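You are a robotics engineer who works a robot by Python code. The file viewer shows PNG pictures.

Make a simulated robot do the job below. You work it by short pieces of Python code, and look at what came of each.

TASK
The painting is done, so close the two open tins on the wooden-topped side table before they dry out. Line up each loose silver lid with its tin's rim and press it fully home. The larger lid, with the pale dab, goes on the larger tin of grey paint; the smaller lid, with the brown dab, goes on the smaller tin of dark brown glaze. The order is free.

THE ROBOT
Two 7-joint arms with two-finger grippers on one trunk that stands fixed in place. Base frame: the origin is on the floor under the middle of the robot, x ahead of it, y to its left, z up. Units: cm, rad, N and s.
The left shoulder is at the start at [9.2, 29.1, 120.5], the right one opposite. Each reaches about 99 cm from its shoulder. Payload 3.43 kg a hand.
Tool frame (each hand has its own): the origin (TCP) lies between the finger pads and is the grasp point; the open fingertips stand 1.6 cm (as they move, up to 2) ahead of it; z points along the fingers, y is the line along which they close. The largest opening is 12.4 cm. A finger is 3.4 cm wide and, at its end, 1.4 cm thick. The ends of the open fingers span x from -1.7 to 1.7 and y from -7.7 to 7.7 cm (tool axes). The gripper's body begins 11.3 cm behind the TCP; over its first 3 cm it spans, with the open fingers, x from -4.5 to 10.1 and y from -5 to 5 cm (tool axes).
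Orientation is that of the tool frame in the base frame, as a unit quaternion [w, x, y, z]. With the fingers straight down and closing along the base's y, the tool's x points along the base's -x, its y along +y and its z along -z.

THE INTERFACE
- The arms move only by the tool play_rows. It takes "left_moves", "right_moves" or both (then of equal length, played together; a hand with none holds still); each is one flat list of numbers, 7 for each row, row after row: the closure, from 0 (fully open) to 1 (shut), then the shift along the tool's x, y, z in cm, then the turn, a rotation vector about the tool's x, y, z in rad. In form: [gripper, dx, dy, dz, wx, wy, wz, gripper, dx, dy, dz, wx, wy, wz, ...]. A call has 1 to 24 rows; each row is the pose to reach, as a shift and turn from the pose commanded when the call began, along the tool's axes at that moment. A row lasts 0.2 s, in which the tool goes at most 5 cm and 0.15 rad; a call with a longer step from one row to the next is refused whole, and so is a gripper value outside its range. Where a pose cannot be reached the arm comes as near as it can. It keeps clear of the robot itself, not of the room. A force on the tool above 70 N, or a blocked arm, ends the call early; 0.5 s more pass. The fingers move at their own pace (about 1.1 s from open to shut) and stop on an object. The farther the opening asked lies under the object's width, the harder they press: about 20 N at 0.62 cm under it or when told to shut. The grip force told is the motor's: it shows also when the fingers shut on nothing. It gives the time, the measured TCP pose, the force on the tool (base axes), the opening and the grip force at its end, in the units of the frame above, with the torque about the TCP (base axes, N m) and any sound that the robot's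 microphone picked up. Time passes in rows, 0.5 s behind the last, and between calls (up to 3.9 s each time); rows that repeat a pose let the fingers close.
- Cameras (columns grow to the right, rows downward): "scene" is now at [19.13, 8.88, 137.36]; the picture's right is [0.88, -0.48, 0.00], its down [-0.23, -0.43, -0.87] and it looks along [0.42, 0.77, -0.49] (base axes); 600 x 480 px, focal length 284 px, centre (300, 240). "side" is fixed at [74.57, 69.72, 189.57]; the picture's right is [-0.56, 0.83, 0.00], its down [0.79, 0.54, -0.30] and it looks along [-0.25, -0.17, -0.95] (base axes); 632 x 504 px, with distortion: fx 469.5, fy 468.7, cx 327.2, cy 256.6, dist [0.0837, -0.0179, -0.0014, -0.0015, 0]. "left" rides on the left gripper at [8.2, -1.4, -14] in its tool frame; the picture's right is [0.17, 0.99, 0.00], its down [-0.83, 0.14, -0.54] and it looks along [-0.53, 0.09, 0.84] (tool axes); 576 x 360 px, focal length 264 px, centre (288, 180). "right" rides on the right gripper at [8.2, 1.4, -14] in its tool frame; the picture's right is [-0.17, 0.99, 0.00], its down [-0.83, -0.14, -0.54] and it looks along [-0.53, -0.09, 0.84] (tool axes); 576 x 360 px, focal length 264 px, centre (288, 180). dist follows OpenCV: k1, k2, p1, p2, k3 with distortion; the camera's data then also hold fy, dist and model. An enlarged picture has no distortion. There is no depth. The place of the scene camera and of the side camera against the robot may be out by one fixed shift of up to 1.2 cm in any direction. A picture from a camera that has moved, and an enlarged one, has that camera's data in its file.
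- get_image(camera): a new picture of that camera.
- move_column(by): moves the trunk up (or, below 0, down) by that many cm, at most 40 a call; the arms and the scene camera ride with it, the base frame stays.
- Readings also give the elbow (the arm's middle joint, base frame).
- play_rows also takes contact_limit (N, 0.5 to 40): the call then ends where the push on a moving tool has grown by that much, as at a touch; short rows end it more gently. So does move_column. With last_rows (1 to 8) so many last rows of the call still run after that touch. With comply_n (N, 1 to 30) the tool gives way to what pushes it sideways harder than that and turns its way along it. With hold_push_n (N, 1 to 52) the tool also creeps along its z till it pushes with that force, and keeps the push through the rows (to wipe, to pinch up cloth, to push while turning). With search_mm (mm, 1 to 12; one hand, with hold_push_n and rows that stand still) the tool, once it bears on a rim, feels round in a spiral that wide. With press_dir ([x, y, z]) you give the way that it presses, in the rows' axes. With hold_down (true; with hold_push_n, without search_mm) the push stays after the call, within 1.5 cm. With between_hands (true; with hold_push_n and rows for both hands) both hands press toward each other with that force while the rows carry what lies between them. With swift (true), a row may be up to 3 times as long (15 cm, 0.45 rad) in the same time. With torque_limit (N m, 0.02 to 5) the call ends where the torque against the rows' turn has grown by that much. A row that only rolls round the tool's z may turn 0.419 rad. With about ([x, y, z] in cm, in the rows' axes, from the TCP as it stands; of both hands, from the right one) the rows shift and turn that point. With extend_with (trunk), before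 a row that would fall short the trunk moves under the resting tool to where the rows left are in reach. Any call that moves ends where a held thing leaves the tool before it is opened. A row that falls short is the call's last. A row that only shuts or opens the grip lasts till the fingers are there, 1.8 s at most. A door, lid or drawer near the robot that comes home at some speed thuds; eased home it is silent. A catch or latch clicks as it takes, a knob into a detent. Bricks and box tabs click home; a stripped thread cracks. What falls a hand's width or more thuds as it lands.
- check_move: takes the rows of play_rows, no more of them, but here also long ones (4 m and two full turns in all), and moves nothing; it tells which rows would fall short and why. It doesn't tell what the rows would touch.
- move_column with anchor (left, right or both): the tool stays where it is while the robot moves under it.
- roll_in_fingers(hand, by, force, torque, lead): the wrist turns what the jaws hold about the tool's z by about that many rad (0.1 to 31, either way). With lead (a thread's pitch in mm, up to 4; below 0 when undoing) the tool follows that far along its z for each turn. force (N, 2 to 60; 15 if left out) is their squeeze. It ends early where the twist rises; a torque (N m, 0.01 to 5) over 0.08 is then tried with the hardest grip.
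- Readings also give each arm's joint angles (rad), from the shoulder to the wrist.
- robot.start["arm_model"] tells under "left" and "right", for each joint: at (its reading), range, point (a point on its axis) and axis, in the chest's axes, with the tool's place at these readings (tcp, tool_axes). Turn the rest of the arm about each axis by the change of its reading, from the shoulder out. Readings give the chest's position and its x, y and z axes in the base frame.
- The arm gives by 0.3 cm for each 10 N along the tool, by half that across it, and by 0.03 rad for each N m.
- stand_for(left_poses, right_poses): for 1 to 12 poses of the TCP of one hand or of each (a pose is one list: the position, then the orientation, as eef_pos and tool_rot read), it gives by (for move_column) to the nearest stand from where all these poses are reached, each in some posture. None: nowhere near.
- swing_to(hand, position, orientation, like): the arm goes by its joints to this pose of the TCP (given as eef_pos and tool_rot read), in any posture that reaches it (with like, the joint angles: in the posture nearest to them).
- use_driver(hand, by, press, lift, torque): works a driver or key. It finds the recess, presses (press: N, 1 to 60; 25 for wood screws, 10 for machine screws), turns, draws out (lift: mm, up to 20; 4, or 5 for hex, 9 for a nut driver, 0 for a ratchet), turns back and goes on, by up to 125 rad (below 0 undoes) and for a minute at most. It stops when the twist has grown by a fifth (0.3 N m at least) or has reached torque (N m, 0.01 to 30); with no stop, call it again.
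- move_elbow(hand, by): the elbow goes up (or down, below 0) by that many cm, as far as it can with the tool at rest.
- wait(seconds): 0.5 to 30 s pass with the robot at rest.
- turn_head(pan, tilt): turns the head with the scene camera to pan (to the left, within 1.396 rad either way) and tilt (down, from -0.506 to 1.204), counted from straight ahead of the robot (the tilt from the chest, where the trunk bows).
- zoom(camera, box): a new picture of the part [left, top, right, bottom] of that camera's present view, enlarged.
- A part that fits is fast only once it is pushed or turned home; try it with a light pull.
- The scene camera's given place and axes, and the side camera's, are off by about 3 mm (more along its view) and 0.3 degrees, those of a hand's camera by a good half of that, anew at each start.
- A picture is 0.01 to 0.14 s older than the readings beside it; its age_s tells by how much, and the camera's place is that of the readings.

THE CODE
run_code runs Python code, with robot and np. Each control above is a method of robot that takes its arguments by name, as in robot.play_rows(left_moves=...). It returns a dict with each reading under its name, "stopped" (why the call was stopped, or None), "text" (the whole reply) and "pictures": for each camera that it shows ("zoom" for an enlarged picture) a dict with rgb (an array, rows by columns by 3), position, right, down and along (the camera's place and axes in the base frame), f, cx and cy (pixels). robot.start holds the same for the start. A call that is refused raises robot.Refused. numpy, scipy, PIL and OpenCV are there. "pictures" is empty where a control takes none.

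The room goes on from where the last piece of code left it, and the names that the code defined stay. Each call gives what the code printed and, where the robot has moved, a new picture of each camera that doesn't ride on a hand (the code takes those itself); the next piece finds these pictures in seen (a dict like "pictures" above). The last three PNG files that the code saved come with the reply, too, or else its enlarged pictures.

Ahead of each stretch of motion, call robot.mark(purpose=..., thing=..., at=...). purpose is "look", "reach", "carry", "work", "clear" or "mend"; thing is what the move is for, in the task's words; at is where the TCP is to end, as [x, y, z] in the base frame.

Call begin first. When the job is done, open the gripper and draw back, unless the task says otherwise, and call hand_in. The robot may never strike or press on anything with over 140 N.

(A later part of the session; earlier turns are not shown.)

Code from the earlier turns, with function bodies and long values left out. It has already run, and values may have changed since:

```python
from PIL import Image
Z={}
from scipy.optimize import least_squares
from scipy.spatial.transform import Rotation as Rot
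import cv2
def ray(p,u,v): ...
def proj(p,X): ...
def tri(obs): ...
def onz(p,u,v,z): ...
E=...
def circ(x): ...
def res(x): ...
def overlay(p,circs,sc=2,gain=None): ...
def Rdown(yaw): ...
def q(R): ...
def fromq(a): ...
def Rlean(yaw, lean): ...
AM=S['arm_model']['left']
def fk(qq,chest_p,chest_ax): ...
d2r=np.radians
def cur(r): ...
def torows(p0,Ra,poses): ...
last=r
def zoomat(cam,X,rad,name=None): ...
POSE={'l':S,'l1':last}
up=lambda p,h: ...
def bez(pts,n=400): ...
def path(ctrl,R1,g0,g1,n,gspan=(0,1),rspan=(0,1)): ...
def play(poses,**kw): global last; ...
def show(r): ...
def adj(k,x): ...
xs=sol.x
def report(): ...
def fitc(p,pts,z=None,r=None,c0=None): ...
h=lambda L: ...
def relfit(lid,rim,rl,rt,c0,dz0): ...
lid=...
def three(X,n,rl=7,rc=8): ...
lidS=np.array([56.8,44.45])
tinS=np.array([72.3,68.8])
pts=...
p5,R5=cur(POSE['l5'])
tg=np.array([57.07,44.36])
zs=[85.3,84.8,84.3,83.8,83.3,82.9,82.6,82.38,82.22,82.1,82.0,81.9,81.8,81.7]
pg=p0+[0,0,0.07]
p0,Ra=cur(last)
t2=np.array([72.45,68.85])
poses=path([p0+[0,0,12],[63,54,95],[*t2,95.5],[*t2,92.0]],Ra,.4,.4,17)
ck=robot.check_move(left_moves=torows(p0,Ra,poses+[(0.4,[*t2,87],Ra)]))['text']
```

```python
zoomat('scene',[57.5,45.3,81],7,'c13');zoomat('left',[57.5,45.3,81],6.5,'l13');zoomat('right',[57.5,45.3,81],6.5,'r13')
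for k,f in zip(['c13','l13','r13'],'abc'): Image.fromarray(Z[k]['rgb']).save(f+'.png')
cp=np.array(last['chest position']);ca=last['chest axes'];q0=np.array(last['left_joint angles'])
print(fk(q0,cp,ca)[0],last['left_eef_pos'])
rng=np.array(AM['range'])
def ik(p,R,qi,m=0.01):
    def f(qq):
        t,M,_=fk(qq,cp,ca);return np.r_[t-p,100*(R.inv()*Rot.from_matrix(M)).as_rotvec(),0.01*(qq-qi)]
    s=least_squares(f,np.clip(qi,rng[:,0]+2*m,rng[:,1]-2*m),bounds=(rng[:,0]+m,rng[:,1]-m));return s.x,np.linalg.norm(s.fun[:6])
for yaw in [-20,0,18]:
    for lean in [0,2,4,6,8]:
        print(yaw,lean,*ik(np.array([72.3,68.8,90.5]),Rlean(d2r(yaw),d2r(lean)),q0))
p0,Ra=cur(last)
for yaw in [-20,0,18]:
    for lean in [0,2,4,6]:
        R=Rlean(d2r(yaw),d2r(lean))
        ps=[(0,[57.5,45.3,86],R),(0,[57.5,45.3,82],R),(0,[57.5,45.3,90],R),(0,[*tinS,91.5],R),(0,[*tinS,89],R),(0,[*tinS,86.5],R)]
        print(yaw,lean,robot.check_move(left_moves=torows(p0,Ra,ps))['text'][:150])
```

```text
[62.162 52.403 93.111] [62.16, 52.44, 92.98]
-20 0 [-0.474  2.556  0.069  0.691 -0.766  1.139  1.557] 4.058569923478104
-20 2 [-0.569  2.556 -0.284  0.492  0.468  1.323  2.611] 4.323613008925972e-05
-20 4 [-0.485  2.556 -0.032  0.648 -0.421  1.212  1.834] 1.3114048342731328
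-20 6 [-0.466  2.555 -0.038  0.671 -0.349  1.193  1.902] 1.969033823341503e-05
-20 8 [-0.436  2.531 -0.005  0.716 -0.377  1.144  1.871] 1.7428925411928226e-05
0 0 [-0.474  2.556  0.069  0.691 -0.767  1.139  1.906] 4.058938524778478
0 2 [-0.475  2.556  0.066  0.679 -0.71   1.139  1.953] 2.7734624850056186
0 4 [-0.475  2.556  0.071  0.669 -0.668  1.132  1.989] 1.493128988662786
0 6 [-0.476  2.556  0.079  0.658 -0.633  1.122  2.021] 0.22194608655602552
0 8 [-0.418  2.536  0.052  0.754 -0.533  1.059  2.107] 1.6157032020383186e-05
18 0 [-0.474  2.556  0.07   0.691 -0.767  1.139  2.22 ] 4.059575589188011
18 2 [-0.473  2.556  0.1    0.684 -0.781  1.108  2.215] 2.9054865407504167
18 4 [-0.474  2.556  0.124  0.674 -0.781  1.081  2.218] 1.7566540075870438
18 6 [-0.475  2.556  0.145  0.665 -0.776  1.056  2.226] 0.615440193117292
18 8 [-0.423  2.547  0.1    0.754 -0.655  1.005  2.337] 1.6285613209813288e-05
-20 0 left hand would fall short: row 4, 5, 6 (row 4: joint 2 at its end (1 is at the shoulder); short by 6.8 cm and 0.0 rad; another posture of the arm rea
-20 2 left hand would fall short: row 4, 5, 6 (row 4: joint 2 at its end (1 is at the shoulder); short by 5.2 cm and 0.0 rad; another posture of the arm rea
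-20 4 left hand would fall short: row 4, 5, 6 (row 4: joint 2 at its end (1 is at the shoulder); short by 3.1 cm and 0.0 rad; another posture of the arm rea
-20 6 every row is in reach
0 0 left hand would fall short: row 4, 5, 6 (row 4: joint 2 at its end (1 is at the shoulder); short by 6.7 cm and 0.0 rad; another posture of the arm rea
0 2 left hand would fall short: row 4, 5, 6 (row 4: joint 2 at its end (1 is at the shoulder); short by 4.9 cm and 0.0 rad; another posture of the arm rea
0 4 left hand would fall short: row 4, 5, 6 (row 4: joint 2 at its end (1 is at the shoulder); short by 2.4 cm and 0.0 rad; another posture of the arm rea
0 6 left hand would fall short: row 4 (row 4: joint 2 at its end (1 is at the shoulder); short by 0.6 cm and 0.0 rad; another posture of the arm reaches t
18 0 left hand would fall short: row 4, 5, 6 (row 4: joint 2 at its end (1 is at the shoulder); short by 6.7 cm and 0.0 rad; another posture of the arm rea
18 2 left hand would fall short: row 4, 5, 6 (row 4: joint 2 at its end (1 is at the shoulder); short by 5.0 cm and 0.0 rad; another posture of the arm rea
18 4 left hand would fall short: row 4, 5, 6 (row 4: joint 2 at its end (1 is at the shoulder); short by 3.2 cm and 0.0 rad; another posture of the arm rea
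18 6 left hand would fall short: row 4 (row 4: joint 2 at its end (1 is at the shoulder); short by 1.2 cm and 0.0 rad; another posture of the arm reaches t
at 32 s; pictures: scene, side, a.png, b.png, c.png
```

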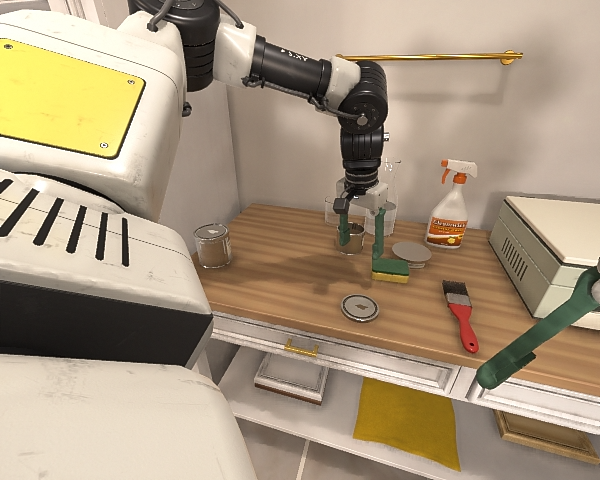

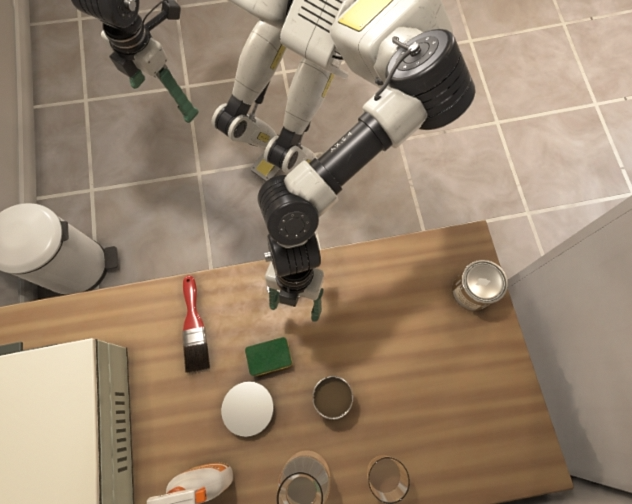

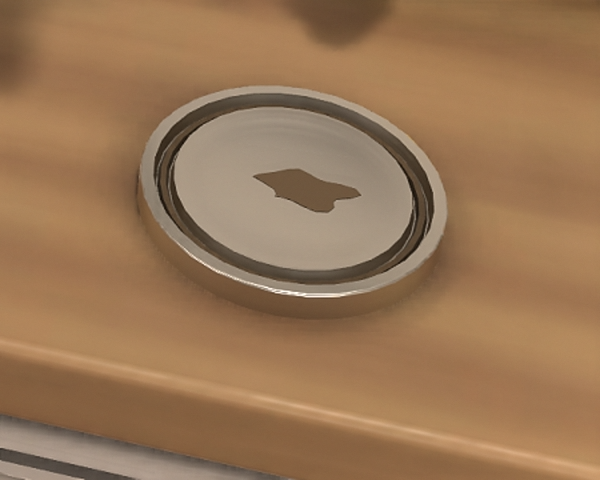

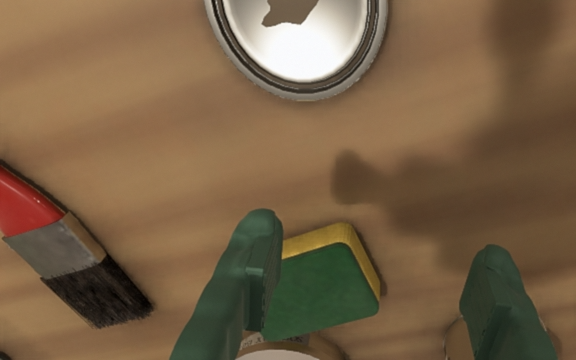

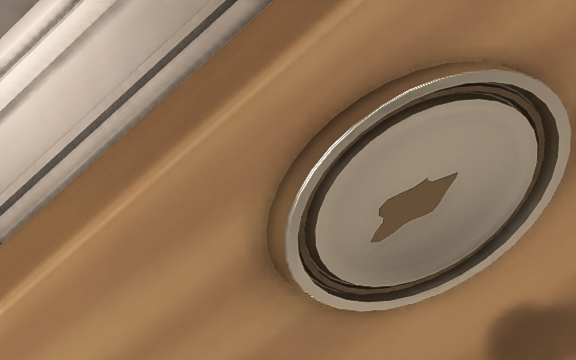

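```python
def chest(by):
    th=np.arctan2(0.6085,0.7936)+d2r(0.454)*(-by)
    return np.array([9.44-0.195*by,0,112.4+0.926*by]),[[np.cos(th),0,-np.sin(th)],[0,1,0],[np.sin(th),0,np.cos(th)]]
rs=np.random.RandomState(0)
for by in [0,-5,-10,-15,-20]:
    cp,ca=chest(by)
    print('by',by)
    for lean in [0,2,4,6]:
        print('  same branch',lean,*ik(np.array([72.3,68.8,90.5]),Rlean(d2r(0),d2r(lean)),q0))
for by in [0,-8]:
    cp,ca=chest(by);sols=[]
    for i in range(25):
        qq,e=ik(np.array([72.3,68.8,90.5]),Rlean(0,0),rng[:,0]+rs.rand(7)*(rng[:,1]-rng[:,0]))
        sols.append((round(e,2),qq,fk(qq,cp,ca)[2][3]))
    sols.sort(key=lambda a:a[0])
    print(by)
    for s in sols[:10]: print(*s)
```

```text
by 0
  same branch 0 [-0.473  2.556  0.072  0.692 -0.772  1.138  1.902] 4.0771131881678935
  same branch 2 [-0.473  2.556  0.068  0.68  -0.714  1.138  1.95 ] 2.7922151256368695
  same branch 4 [-0.473  2.556  0.072  0.669 -0.671  1.132  1.987] 1.5120626166999955
  same branch 6 [-0.474  2.556  0.08   0.659 -0.635  1.122  2.019] 0.24082737394924902
by -5
  same branch 0 [-0.344  2.556  0.111  0.724 -0.982  1.114  1.737] 4.861161459980247
  same branch 2 [-0.341  2.556  0.095  0.715 -0.91   1.124  1.793] 3.600166334817141
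  same branch 4 [-0.339  2.556  0.085  0.705 -0.847  1.129  1.843] 2.3266693468569444
  same branch 6 [-0.338  2.556  0.083  0.695 -0.793  1.129  1.887] 1.0476085599798444
by -10
  same branch 0 [-0.228  2.556  0.15   0.736 -1.178  1.086  1.585] 5.951138980070227
  same branch 2 [-0.22   2.556  0.126  0.734 -1.1    1.104  1.643] 4.7415198235280105
  same branch 4 [-0.214  2.556  0.107  0.729 -1.027  1.117  1.698] 3.5071845318041
  same branch 6 [-0.209  2.556  0.094  0.722 -0.96   1.126  1.749] 2.2533476446744523
by -15
  same branch 0 [-0.125  2.556  0.205  0.724 -1.379  1.042  1.43 ] 7.294181680296956
  same branch 2 [-0.111  2.556  0.171  0.734 -1.295  1.069  1.491] 6.15712322770787
  same branch 4 [-0.099  2.556  0.143  0.737 -1.215  1.09   1.549] 4.987136076509555
  same branch 6 [-0.09   2.556  0.12   0.737 -1.139  1.107  1.605] 3.787647707651435
by -20
  same branch 0 [ 0.001  2.556  0.196  0.768 -1.456  1.027  1.38 ] 8.893572782900835
  same branch 2 [-0.005  2.556  0.211  0.732 -1.456  1.028  1.37 ] 7.786572374641579
  same branch 4 [-0.     2.556  0.201  0.721 -1.415  1.043  1.394] 6.692748385945634
  same branch 6 [ 0.016  2.556  0.167  0.733 -1.332  1.07   1.455] 5.5702115431620465
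0
0.0 [ 1.999  0.57   0.194  0.503 -0.221 -1.891 -0.385] [ 42.972  50.401 107.075]
0.0 [ 1.993  0.568  0.182  0.514 -0.173 -1.894 -0.427] [ 43.024  50.287 106.888]
0.0 [ 2.14   0.619  0.161  0.245 -0.568 -1.778 -0.07 ] [ 42.221  51.854 111.717]
0.0 [ 1.995  0.558  0.068  0.514  0.173 -1.894 -0.723] [ 43.438  49.646 106.883]
0.0 [ 2.258  0.519 -0.06   0.045  0.539 -1.656 -1.058] [ 44.41   48.025 115.492]
0.0 [ 2.036  0.549 -0.014  0.441  0.387 -1.871 -0.91 ] [ 43.891  49.15  108.172]
0.0 [ 1.991  0.559  0.084  0.521  0.127 -1.896 -0.684] [ 43.369  49.728 106.755]
0.0 [ 2.165  0.624  0.135  0.202 -0.578 -1.754 -0.06 ] [ 42.131  51.945 112.508]
3.49 [ 2.625  0.528  2.556  0.612  0.965  1.138 -2.916] [ 41.851  50.03  121.329]
3.49 [ 2.625  0.528  2.556  0.612  0.965  1.138 -2.916] [ 41.851  50.03  121.329]
-8
0.0 [ 2.231  0.6    0.255  0.416 -0.562 -1.997 -0.091] [ 43.935  51.499 104.98 ]
0.0 [ 2.231  0.6    0.255  0.416 -0.562 -1.997 -0.091] [ 43.935  51.499 104.98 ]
0.0 [ 2.29   0.619  0.226  0.308 -0.65  -1.952 -0.004] [ 43.415  52.028 106.853]
0.0 [ 2.232  0.571 -0.192  0.415  0.563 -1.997 -1.083] [ 45.349  49.367 104.987]
0.0 [ 2.231  0.6    0.255  0.416 -0.562 -1.997 -0.091] [ 43.935  51.499 104.98 ]
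0.18 [-0.415  2.556 -0.292  0.429  0.498  1.494  2.992] [ 42.379  51.149 114.287]
0.18 [-0.415  2.556 -0.292  0.429  0.498  1.494  2.992] [ 42.379  51.149 114.287]
0.6 [-0.565  2.49  -0.111  0.165  0.809  1.66  -2.992] [ 42.539  52.723 109.253]
4.42 [2.952 0.465 2.556 0.897 0.589 1.198 2.992] [ 40.624  47.946 122.261]
4.42 [2.952 0.465 2.556 0.897 0.589 1.198 2.992] [ 40.624  47.946 122.261]
at 32 s; pictures: none, as the robot has not moved
```

```python
def track(R,by,z=91.0):
    global cp,ca
    cp,ca=chest(by);qq=q0.copy()
    for t in np.linspace(0,1,8):
        qq,e=ik(np.array([60,50,92])*(1-t)+t*np.array([72.3,68.8,z]),R,qq)
    return qq,e
for by in [0,3,6,10]:
    for yaw in [-40,-20,0]:
        print(by,yaw,[(lean,round(float(track(Rlean(d2r(yaw),d2r(lean)),by)[1]),2)) for lean in [0,2,4,6]])
for by in [0,3,6]:
    cp,ca=chest(by)
    for lean in [0,1,2,3]:
        print(by,lean,*ik(np.array([72.3,68.8,90.5]),Rlean(d2r(-30),d2r(lean)),np.array([-0.569,2.556,-0.284,0.492,0.468,1.323,2.5])))
```

```text
0 -40 [(0, 4.23), (2, 0.0), (4, 0.0), (6, 0.0)]
0 -20 [(0, 4.23), (2, 2.91), (4, 0.0), (6, 0.1)]
0 0 [(0, 4.23), (2, 2.95), (4, 1.67), (6, 0.39)]
3 -40 [(0, 0.0), (2, 0.0), (4, 0.0), (6, 0.0)]
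3 -20 [(0, 0.0), (2, 0.0), (4, 0.0), (6, 0.0)]
3 0 [(0, 0.0), (2, 2.61), (4, 1.35), (6, 0.09)]
6 -40 [(0, 0.0), (2, 0.0), (4, 0.0), (6, 0.0)]
6 -20 [(0, 0.0), (2, 0.0), (4, 0.0), (6, 0.0)]
6 0 [(0, 0.0), (2, 0.0), (4, 1.17), (6, 0.0)]
10 -40 [(0, 0.66), (2, 0.25), (4, 0.0), (6, 0.0)]
10 -20 [(0, 0.66), (2, 0.02), (4, 0.0), (6, 0.0)]
10 0 [(0, 0.66), (2, 0.0), (4, 0.0), (6, 0.01)]
0 0 [-0.617  2.556 -0.245  0.407  0.441  1.397  2.427] 3.836276000008911e-06
0 1 [-0.599  2.552 -0.256  0.436  0.461  1.37   2.438] 2.4232204884300066e-06
0 2 [-0.584  2.548 -0.265  0.462  0.481  1.345  2.45 ] 1.1960212678143528e-06
0 3 [-0.569  2.543 -0.274  0.486  0.5    1.321  2.459] 2.0582017742732117e-07
3 0 [-0.717  2.554 -0.193  0.357  0.375  1.388  2.375] 9.169443224813317e-06
3 1 [-0.699  2.548 -0.205  0.386  0.408  1.361  2.398] 6.39469023263997e-06
3 2 [-0.683  2.543 -0.216  0.413  0.436  1.335  2.416] 4.374495041231588e-06
3 3 [-0.667  2.538 -0.226  0.439  0.46   1.309  2.43 ] 2.8223318998772503e-06
6 0 [-0.842  2.556 -0.111  0.263  0.261  1.405  2.282] 2.8396799710756547e-05
6 1 [-0.814  2.549 -0.13   0.31   0.31   1.369  2.318] 1.713922600797694e-05
6 2 [-0.794  2.541 -0.145  0.342  0.355  1.34   2.351] 1.1885506550199851e-05
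6 3 [-0.777  2.535 -0.158  0.372  0.392  1.312  2.376] 8.514290784069981e-06
at 32 s; pictures: none, as the robot has not moved
```

```python
c13=[(270,85),(350,101),(415,147),(448,210),(425,262),(370,291),(310,298),(240,283),(175,239),(139,170),(160,122),(210,94)]
c10=h([(520,266),(660,285),(790,360),(888,520),(850,625),(760,685),(630,705),(490,679),(340,590),(260,440),(295,350),(400,285)])
a=fitc(adj('c13',xs),c13,z=81.05,c0=[57,45,4.3]);b=fitc(adj('c10',xs),c10,z=81.05,c0=[57,45,4.3]);print(a,b,a[0]-b[0])
p0,Ra=cur(last)
for yaw in [-60,-40,-10]:
    for lean in [0,2,4,5,6,7]:
        R=Rlean(d2r(yaw),d2r(lean));Rg=Rlean(d2r(yaw),0)
        ps=[(0,[57.5,45.3,86],Rg),(0,[57.5,45.3,82],Rg),(0,[57.5,45.3,90],Rg),(0,[65,57,92],R),(0,[*tinS,91],R),(0,[*tinS,89],R),(0,[*tinS,86.5],R)]
        print(yaw,lean,robot.check_move(left_moves=torows(p0,Ra,ps))['text'][:125])
```

```text
(array([57.427, 45.409,  4.345]), np.float64(0.04857137387338958)) (array([56.744, 44.401,  4.359]), np.float64(0.045444363119139054)) [ 0.683  1.008 -0.015]
-60 0 left hand would fall short: row 5, 6, 7 (row 5: joint 2 at its end (1 is at the shoulder); short by 7.4 cm and 0.0 rad; anoth
-60 2 left hand would fall short: row 5, 6, 7 (row 5: joint 2 at its end (1 is at the shoulder); short by 6.7 cm and 0.0 rad; anoth
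-60 4 left hand would fall short: row 5, 6, 7 (row 5: joint 2 at its end (1 is at the shoulder); short by 4.8 cm and 0.017 rad; ano
-60 5 left hand would fall short: row 5, 6 (row 5: joint 2 at its end (1 is at the shoulder); short by 4.9 cm and 0.0 rad; another 
-60 6 left hand would fall short: row 5 (row 5: joint 2 at its end (1 is at the shoulder); short by 3.7 cm and 0.0 rad; another pos
-60 7 every row is in reach
-40 0 left hand would fall short: row 5, 6, 7 (row 5: joint 2 at its end (1 is at the shoulder); short by 7.2 cm and 0.0 rad; anoth
-40 2 left hand would fall short: row 5, 6, 7 (row 5: joint 2 at its end (1 is at the shoulder); short by 5.9 cm and 0.0 rad; anoth
-40 4 left hand would fall short: row 5, 6, 7 (row 5: joint 2 at its end (1 is at the shoulder); short by 4.4 cm and 0.0 rad; anoth
-40 5 left hand would fall short: row 5 (row 5: joint 2 at its end (1 is at the shoulder); short by 2.5 cm and 0.0 rad; another pos
-40 6 every row is in reach
-40 7 every row is in reach
-10 0 left hand would fall short: row 5, 6, 7 (row 5: joint 2 at its end (1 is at the shoulder); short by 7.0 cm and 0.0 rad; anoth
-10 2 left hand would fall short: row 5, 6, 7 (row 5: joint 2 at its end (1 is at the shoulder); short by 5.2 cm and 0.0 rad; anoth
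-10 4 left hand would fall short: row 5, 6, 7 (row 5: joint 2 at its end (1 is at the shoulder); short by 3.1 cm and 0.0 rad; anoth
-10 5 left hand would fall short: row 5 (row 5: joint 2 at its end (1 is at the shoulder); short by 1.7 cm and 0.0 rad; another pos
-10 6 every row is in reach
-10 7 every row is in reach
at 32 s; pictures: scene, side
```

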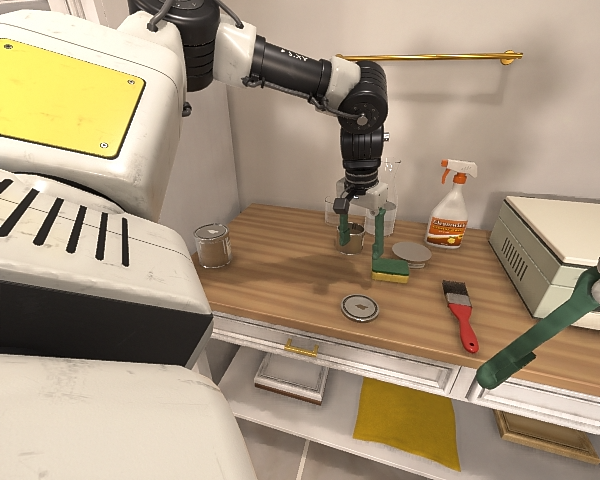

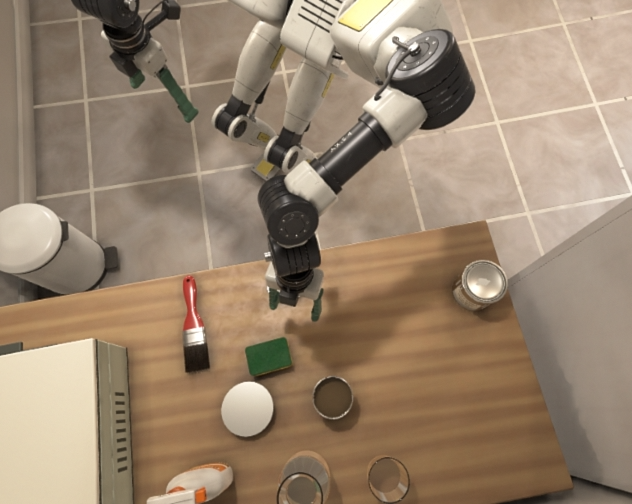

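```python
c11=h([(540,162),(680,183),(800,247),(860,300),(780,582),(650,602),(510,574),(365,485),(286,340),(310,260),(400,190)])
s11=h([(372,540),(400,660),(480,750),(570,793),(660,805),(760,783),(850,727),(680,316),(790,350)])
l11=h([(560,175),(680,193),(780,250),(850,330),(876,430),(790,590),(690,650),(570,672),(440,650),(330,583),(258,440),(280,320),(350,240),(450,190)])
print('c',fitc(adj('c11',xs),c11,z=81.05,c0=[57,45,4.3]),'before',b[0])
print('s',fitc(adj('s11',xs),s11,z=81.05,c0=[57,45,4.3]),'before',fitc(adj('s_lidS',xs),E['lidS_top']['s_lidS'],z=81.05,c0=[57,45,4.3])[0])
print('l raw',fitc(Z['l11'],l11,z=81.0,c0=[57,45,4.3]),'adj',fitc(adj('l11',xs),l11,z=81.0,c0=[57,45,4.3]))
def fingers(k,r,p=None):
    p=p or adj(k,xs);t,R=cur(r);g=r['left_finger_gap']/2
    im=cv2.resize(p['rgb'],None,fx=2,fy=2,interpolation=cv2.INTER_CUBIC);im=np.clip(im*1.4,0,255).astype(np.uint8)
    for s in [-1,1]:
        uv=proj(p,t+R.apply([[-1.7,s*(g+.75),1.2],[1.7,s*(g+.75),1.2],[0,s*(g+.75),1.2],[-1.25,s*(g-.1),-1.4],[1.25,s*(g-.1),-1.4]]))*2
        uv=[tuple(map(int,u)) for u in uv]
        cv2.line(im,uv[0],uv[1],(255,0,0),1);cv2.circle(im,uv[2],3,(255,255,0),-1);cv2.line(im,uv[3],uv[4],(255,0,255),1)
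    return Image.fromarray(im)
fingers('s11',POSE['l11']).save('a.png');fingers('c11',POSE['l11']).save('b.png');fingers('l11',POSE['l11']).save('c.png')
```

```text
c (array([56.812, 44.292,  4.332]), np.float64(0.0457262806839433)) before [56.744 44.401  4.359]
s (array([57.204, 44.366,  3.954]), np.float64(0.12379233206414968)) before [56.646 44.328  4.328]
l raw (array([57.187, 44.476,  4.349]), np.float64(0.03491327098810534)) adj (array([56.774, 44.162,  4.299]), np.float64(0.03210271396047198))
at 32 s; pictures: a.png, b.png, c.png
```

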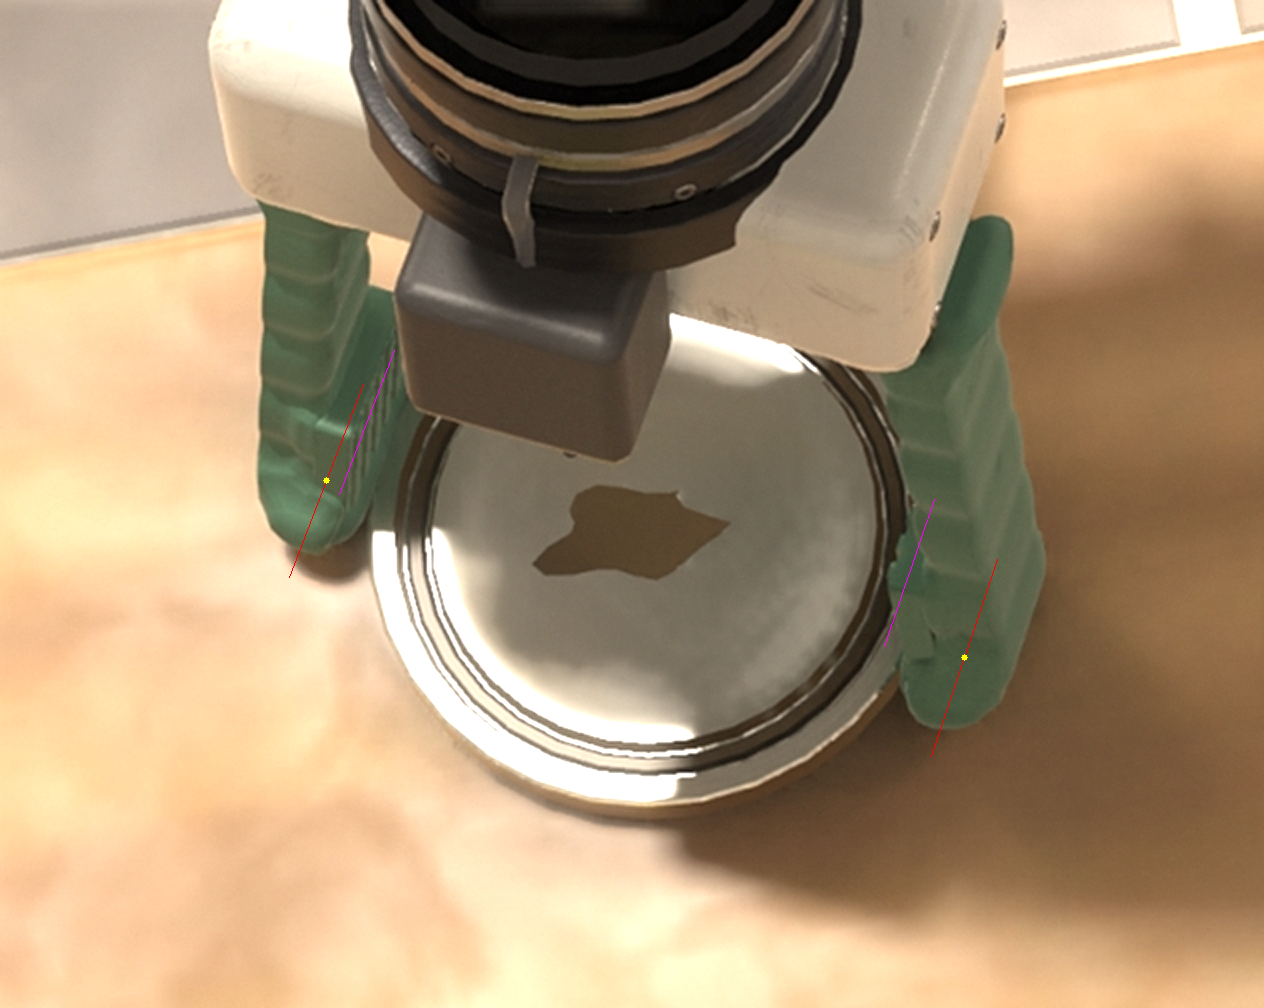

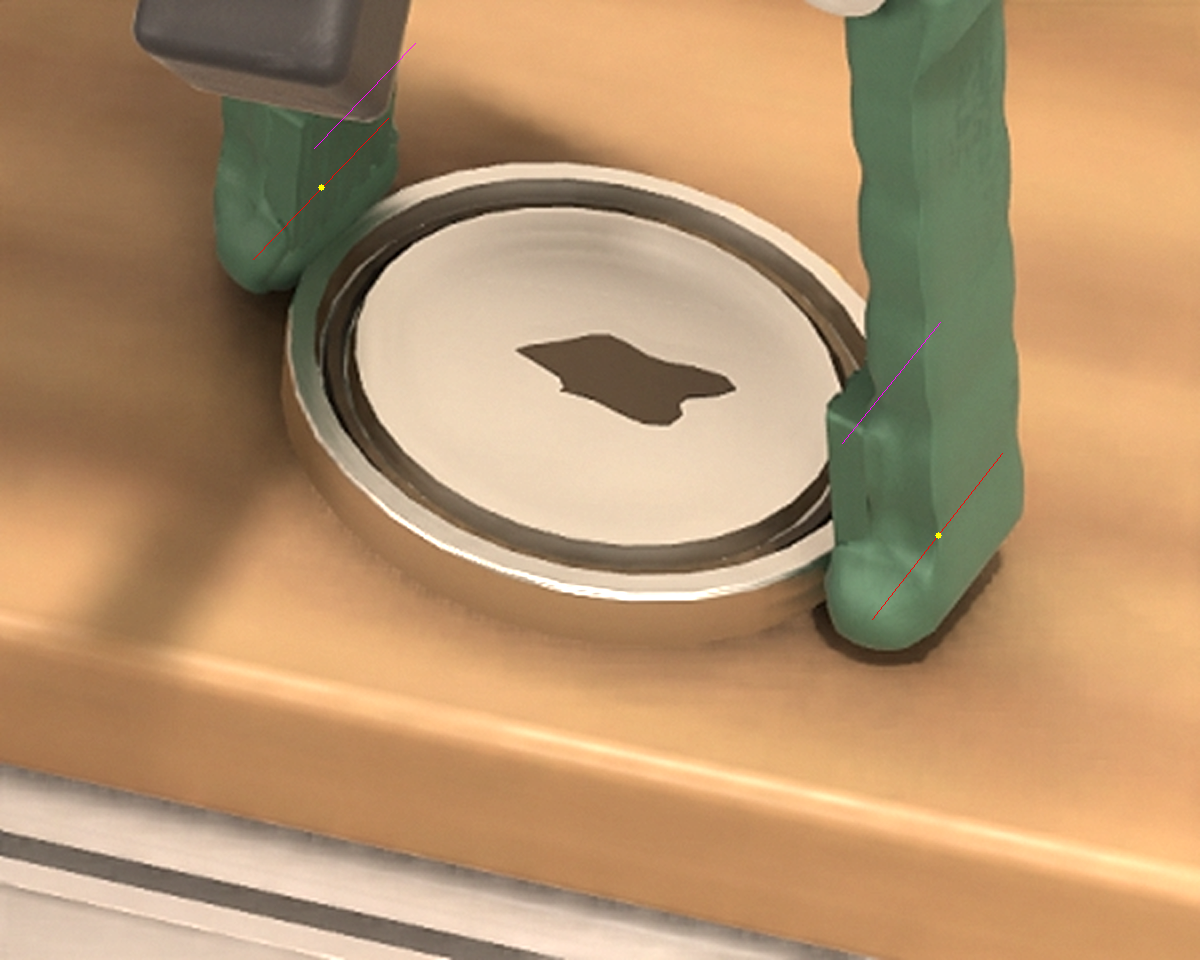

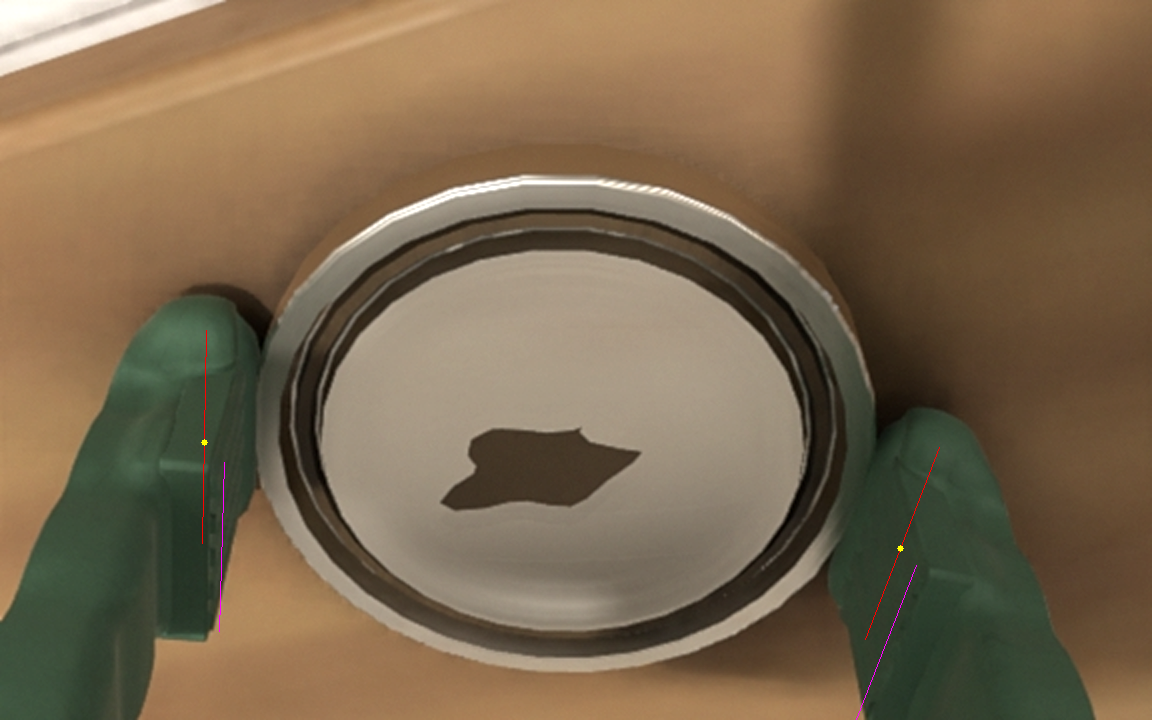

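```python
RG=Rlean(d2r(-10),d2r(3));uy=np.array([np.cos(d2r(-10)),np.sin(d2r(-10))])
lidS=np.array([57.69,45.38]);tg=lidS+0.35*uy
robot.mark(purpose='mend',thing='smaller lid',at=[*map(float,tg),81.9])
play(path([[59,47,90],[*tg,88],[*tg,84.6]],RG,0.4,0.2,10,gspan=(0,.5)))
zoomat('left',[*lidS,81],5.8,'l14')
Image.fromarray(Z['l14']['rgb']).resize((1152,720),Image.BICUBIC).save('a.png')
```

```text
clock: 34.8
left_eef_pos: [57.91, 45.29, 84.66]
left_tool_rot: [0.027, 0.087, 0.996, -0.003]
left_contact_force: [-0.5, 0.8, -0.3]
left_moment: [-0.04, 0.0, 0.02]
left_finger_gap: 9.96
left_grasp_force: 0.2
left_joint angles: [-0.103, 2.36, 0.443, 1.848, -0.918, 0.361, 2.286]
left_elbow: [32.55, 55.39, 129.56]
left joints allow a turn about the tool's z of: [5.411, -0.698]
trunk travel left (down, up): [-26.1, 33.0]
chest position: [9.41, -0.02, 112.46]
stopped: None
at 35 s; pictures: scene, side, a.png
```

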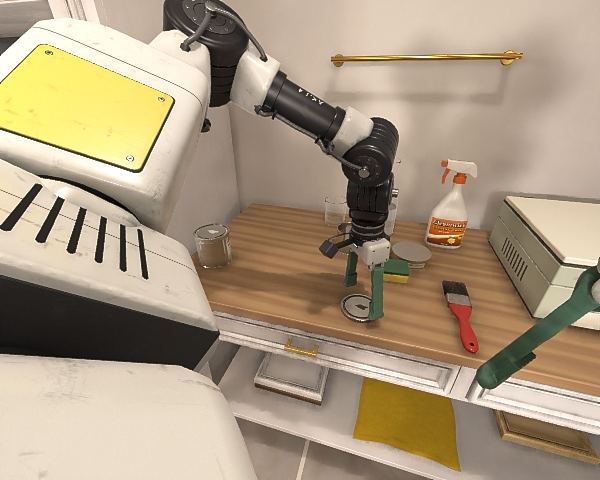

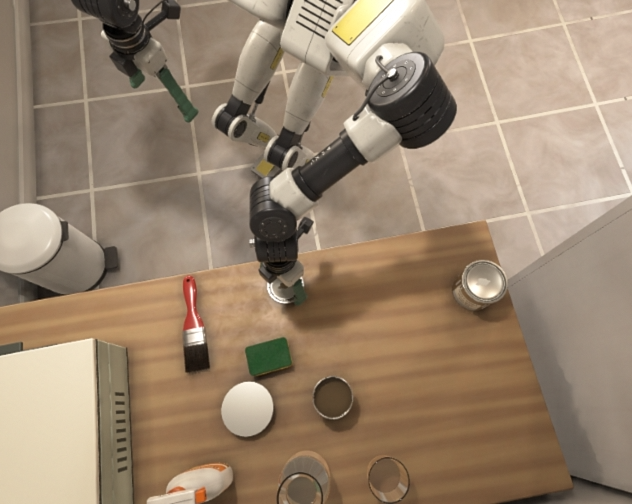

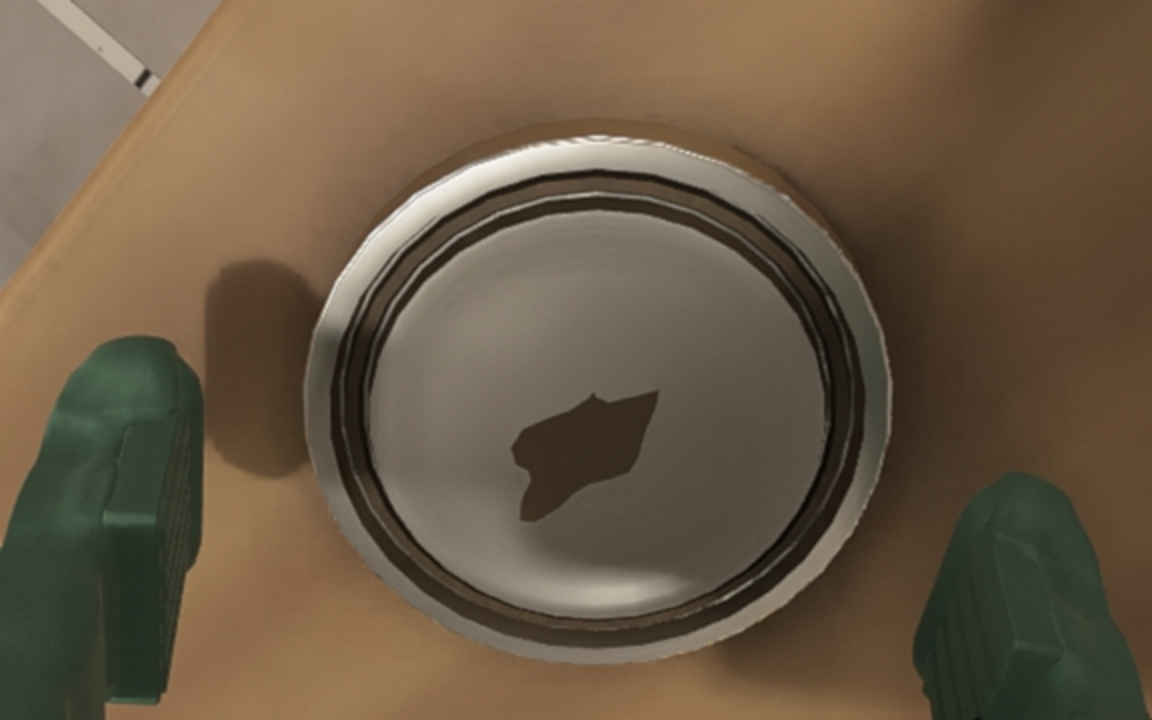

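```python
pts=h([(600,134),(710,156),(800,208),(862,285),(893,390),(868,495),(805,582),(715,641),(605,664),(490,647),(395,594),(330,510),(304,400),(325,300),(385,217),(480,157)])
c,sd=fitc(Z['l14'],pts,z=81.0,c0=[57,45,4.3]);print(c,sd)
lidS=c[:2]-0.09*np.array([-uy[1],uy[0]]);tg=lidS+0.4*uy
p0,Ra=cur(last);print(tg,p0)
assert np.linalg.norm(tg-p0[:2])<0.8
zs=[84.35,83.9,83.45,83.0,82.65,82.38,82.18,82.04,81.92,81.82,81.72,81.62,81.52]
poses=[(0.2,np.r_[p0[:2]+(tg-p0[:2])*min(1,(i+1)/3),z],Ra) for i,z in enumerate(zs)]
play(poses,contact_limit=3)
p0,Ra=cur(last)
assert p0[2]<82.15
pg=p0+[0,0,-0.04]
play([(0.26,pg,Ra),(0.31,pg,Ra),(0.36,pg,Ra),(0.38,pg,Ra),(0.38,pg,Ra)])
POSE['l15']=last
three([*lidS,81],'15',rl=6)
```

```text
[57.894 45.69   4.343] 0.018627530966509705
[58.272 45.531] [57.91 45.29 84.66]
clock: 37.8
left_eef_pos: [58.39, 45.48, 81.88]
left_tool_rot: [0.027, 0.086, 0.996, -0.003]
left_contact_force: [0.2, 0.1, -1.1]
left_moment: [0.02, 0.02, 0.02]
left_finger_gap: 9.96
left_grasp_force: 0.1
left_joint angles: [-0.169, 2.358, 0.442, 1.827, -0.88, 0.323, 2.281]
left_elbow: [33.62, 55.25, 128.11]
left joints allow a turn about the tool's z of: [5.411, -0.698]
trunk travel left (down, up): [-26.1, 33.0]
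chest position: [9.41, -0.04, 112.45]
stopped in row 12 (left hand): the force on the tool changed by as much as was asked; the commanded pose now lies on the row's line, as far along as the tool got
stopped: stopped in row 12 (left hand): the force on the tool changed by as much as was asked; the commanded pose now lies on the row's line, as far along as the tool got
clock: 39.1
left_eef_pos: [58.33, 45.55, 81.92]
left_tool_rot: [0.027, 0.086, 0.996, -0.003]
left_contact_force: [0.7, 0.4, 2.4]
left_mean force: [0.16, 0.67, 2.81]
left_moment: [0.02, 0.0, 0.02]
left_finger_gap: 8.82
left_grasp_force: 19.3
left_joint angles: [-0.168, 2.358, 0.443, 1.827, -0.88, 0.323, 2.283]
left_elbow: [33.59, 55.35, 128.13]
left joints allow a turn about the tool's z of: [5.411, -0.698]
trunk travel left (down, up): [-26.1, 33.0]
chest position: [9.4, -0.05, 112.46]
stopped: None
at 39 s; pictures: scene, side, a.png, b.png, c.png
```

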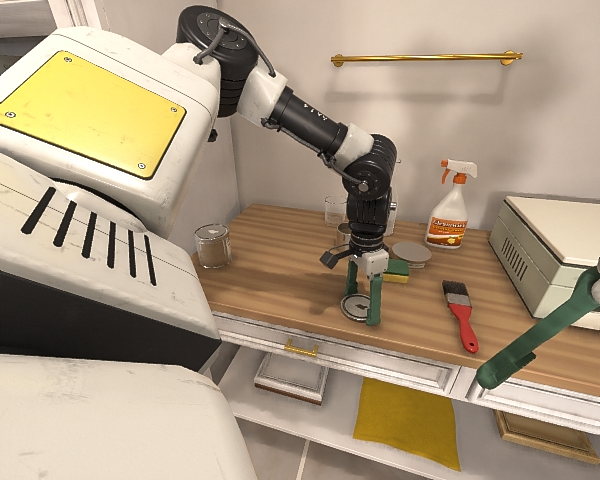

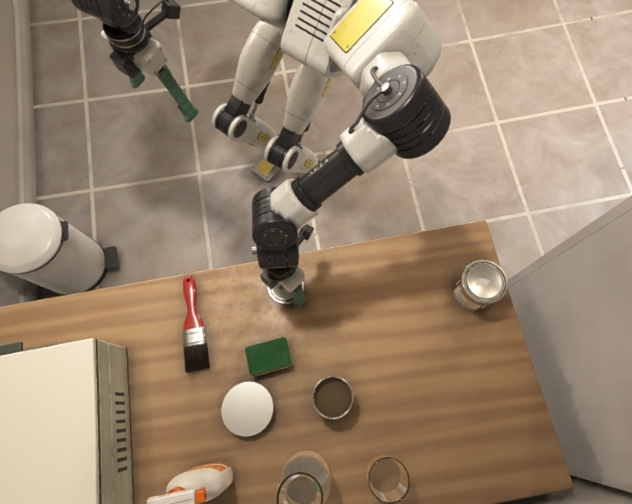

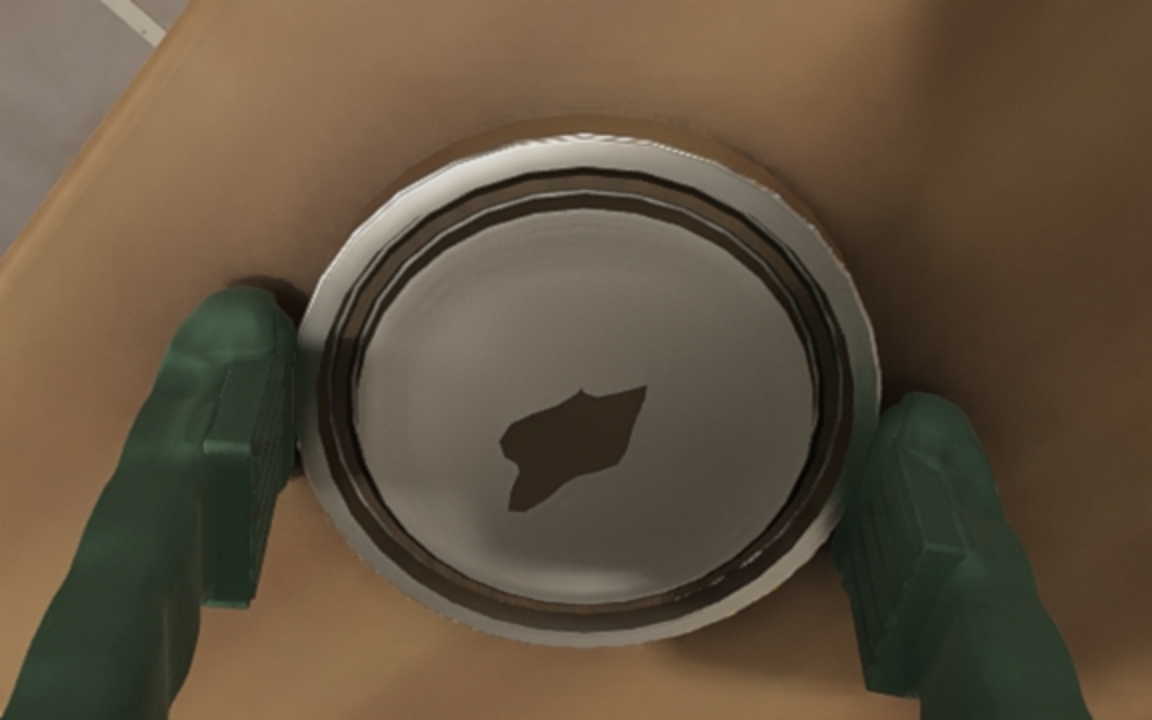

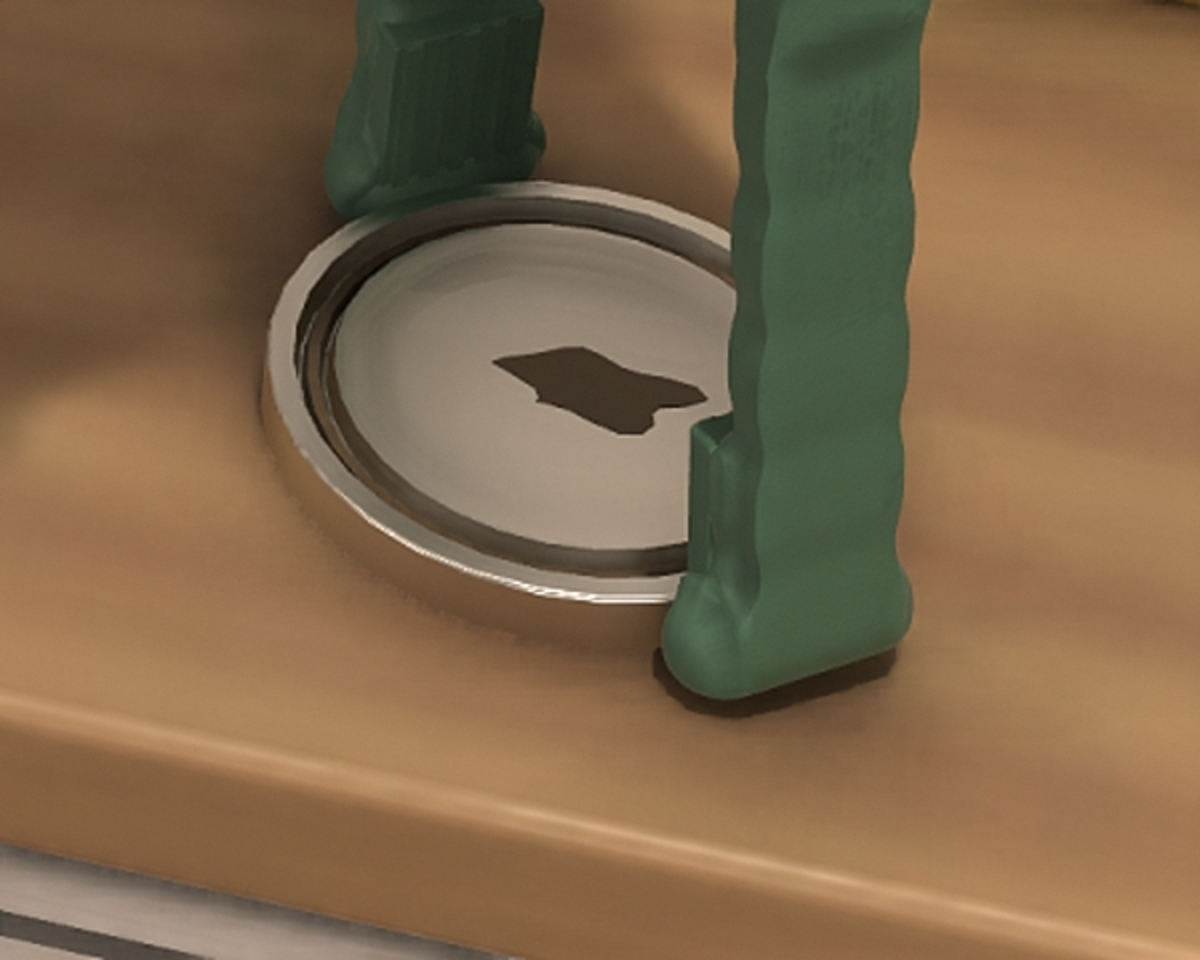

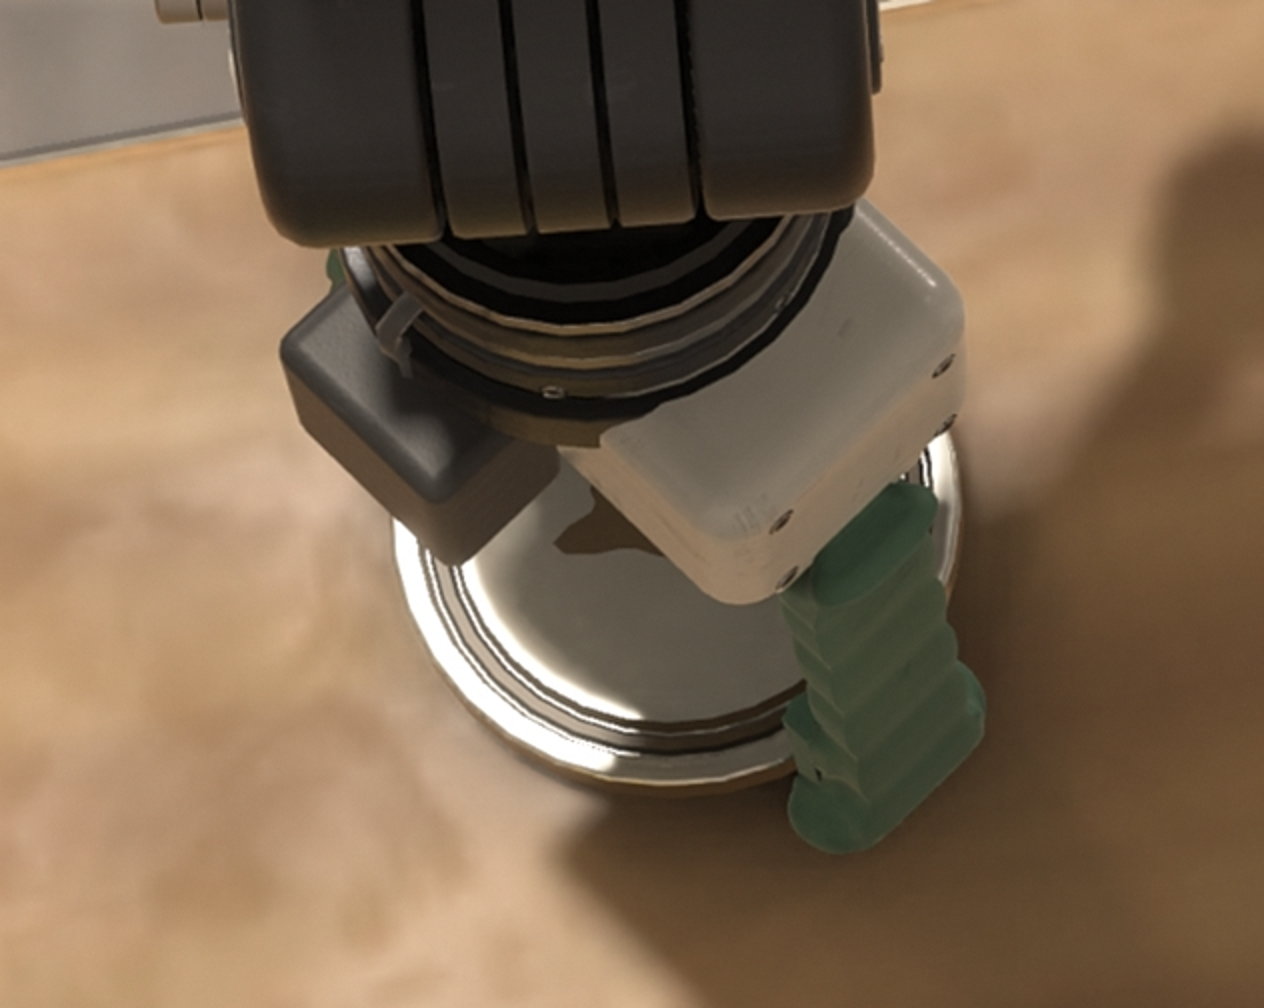

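```python
p0,Ra=cur(last);RSg=Ra
robot.mark(purpose='carry',thing='smaller lid',at=[72.95,68.8,89.05])
box=[160,70,416,230]
A=robot.zoom(camera='left',box=box)['pictures']['zoom']
play([(0.38,p0+[0,0,d],Ra) for d in [0.3,1.0,1.8,2.5]])
B=robot.zoom(camera='left',box=box)['pictures']['zoom']
Image.fromarray(np.vstack([A['rgb'],B['rgb']])).save('a.png')
p0,Ra=cur(last)
t2=np.array([72.95,68.8])
for lean in [6,7,8,9]:
    R=Rlean(d2r(-10),d2r(lean))
    poses=path([p0+[0,0,8],[63,54,93.5],[*(t2-[1.5,2]),93],[*t2,91.2]],R,.38,.38,17)
    print(lean,robot.check_move(left_moves=torows(p0,Ra,poses+[(0.38,[*t2,89],R),(0.38,[*t2,86.5],R)]))['text'][:140])
print(np.array([np.r_[p,np.linalg.norm(p[:2]-t2)] for g,p,R in poses]))
```

```text
clock: 40.3
left_eef_pos: [58.19, 45.56, 84.36]
left_tool_rot: [0.027, 0.086, 0.996, -0.003]
left_contact_force: [-0.1, 0.4, -1.1]
left_moment: [-0.02, 0.02, -0.02]
left_finger_gap: 8.82
left_grasp_force: 19.2
left_joint angles: [-0.117, 2.361, 0.443, 1.831, -0.913, 0.36, 2.278]
left_elbow: [32.72, 55.3, 129.52]
left joints allow a turn about the tool's z of: [5.411, -0.698]
trunk travel left (down, up): [-26.1, 33.0]
chest position: [9.41, -0.04, 112.45]
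stopped: None
6 left hand would fall short: row 14, 15, 16, 17, 18 (row 14: joint 2 at its end (1 is at the shoulder); short by 0.5 cm and 0.0 rad; another 
7 left hand would fall short: row 16, 17 (row 16: joint 2 at its end (1 is at the shoulder); short by 1.1 cm and 0.0 rad; another posture of t
8 every row is in reach
9 every row is in reach
[[58.193 45.565 84.677 27.525]
 [58.235 45.639 85.57  27.44 ]
 [58.419 45.957 86.92  27.073]
 [58.892 46.764 88.483 26.139]
 [59.729 48.169 89.907 24.504]
 [60.861 50.042 90.995 22.316]
 [62.184 52.199 91.75  19.786]
 [63.616 54.505 92.236 17.072]
 [65.097 56.862 92.514 14.29 ]
 [66.577 59.187 92.628 11.534]
 [68.006 61.409 92.612  8.892]
 [69.341 63.459 92.49   6.447]
 [70.533 65.268 92.282  4.28 ]
 [71.539 66.77  92.006  2.473]
 [72.307 67.896 91.683  1.109]
 [72.789 68.581 91.362  0.271]
 [72.95  68.8   91.2    0.   ]]
at 40 s; pictures: scene, side, a.png
```

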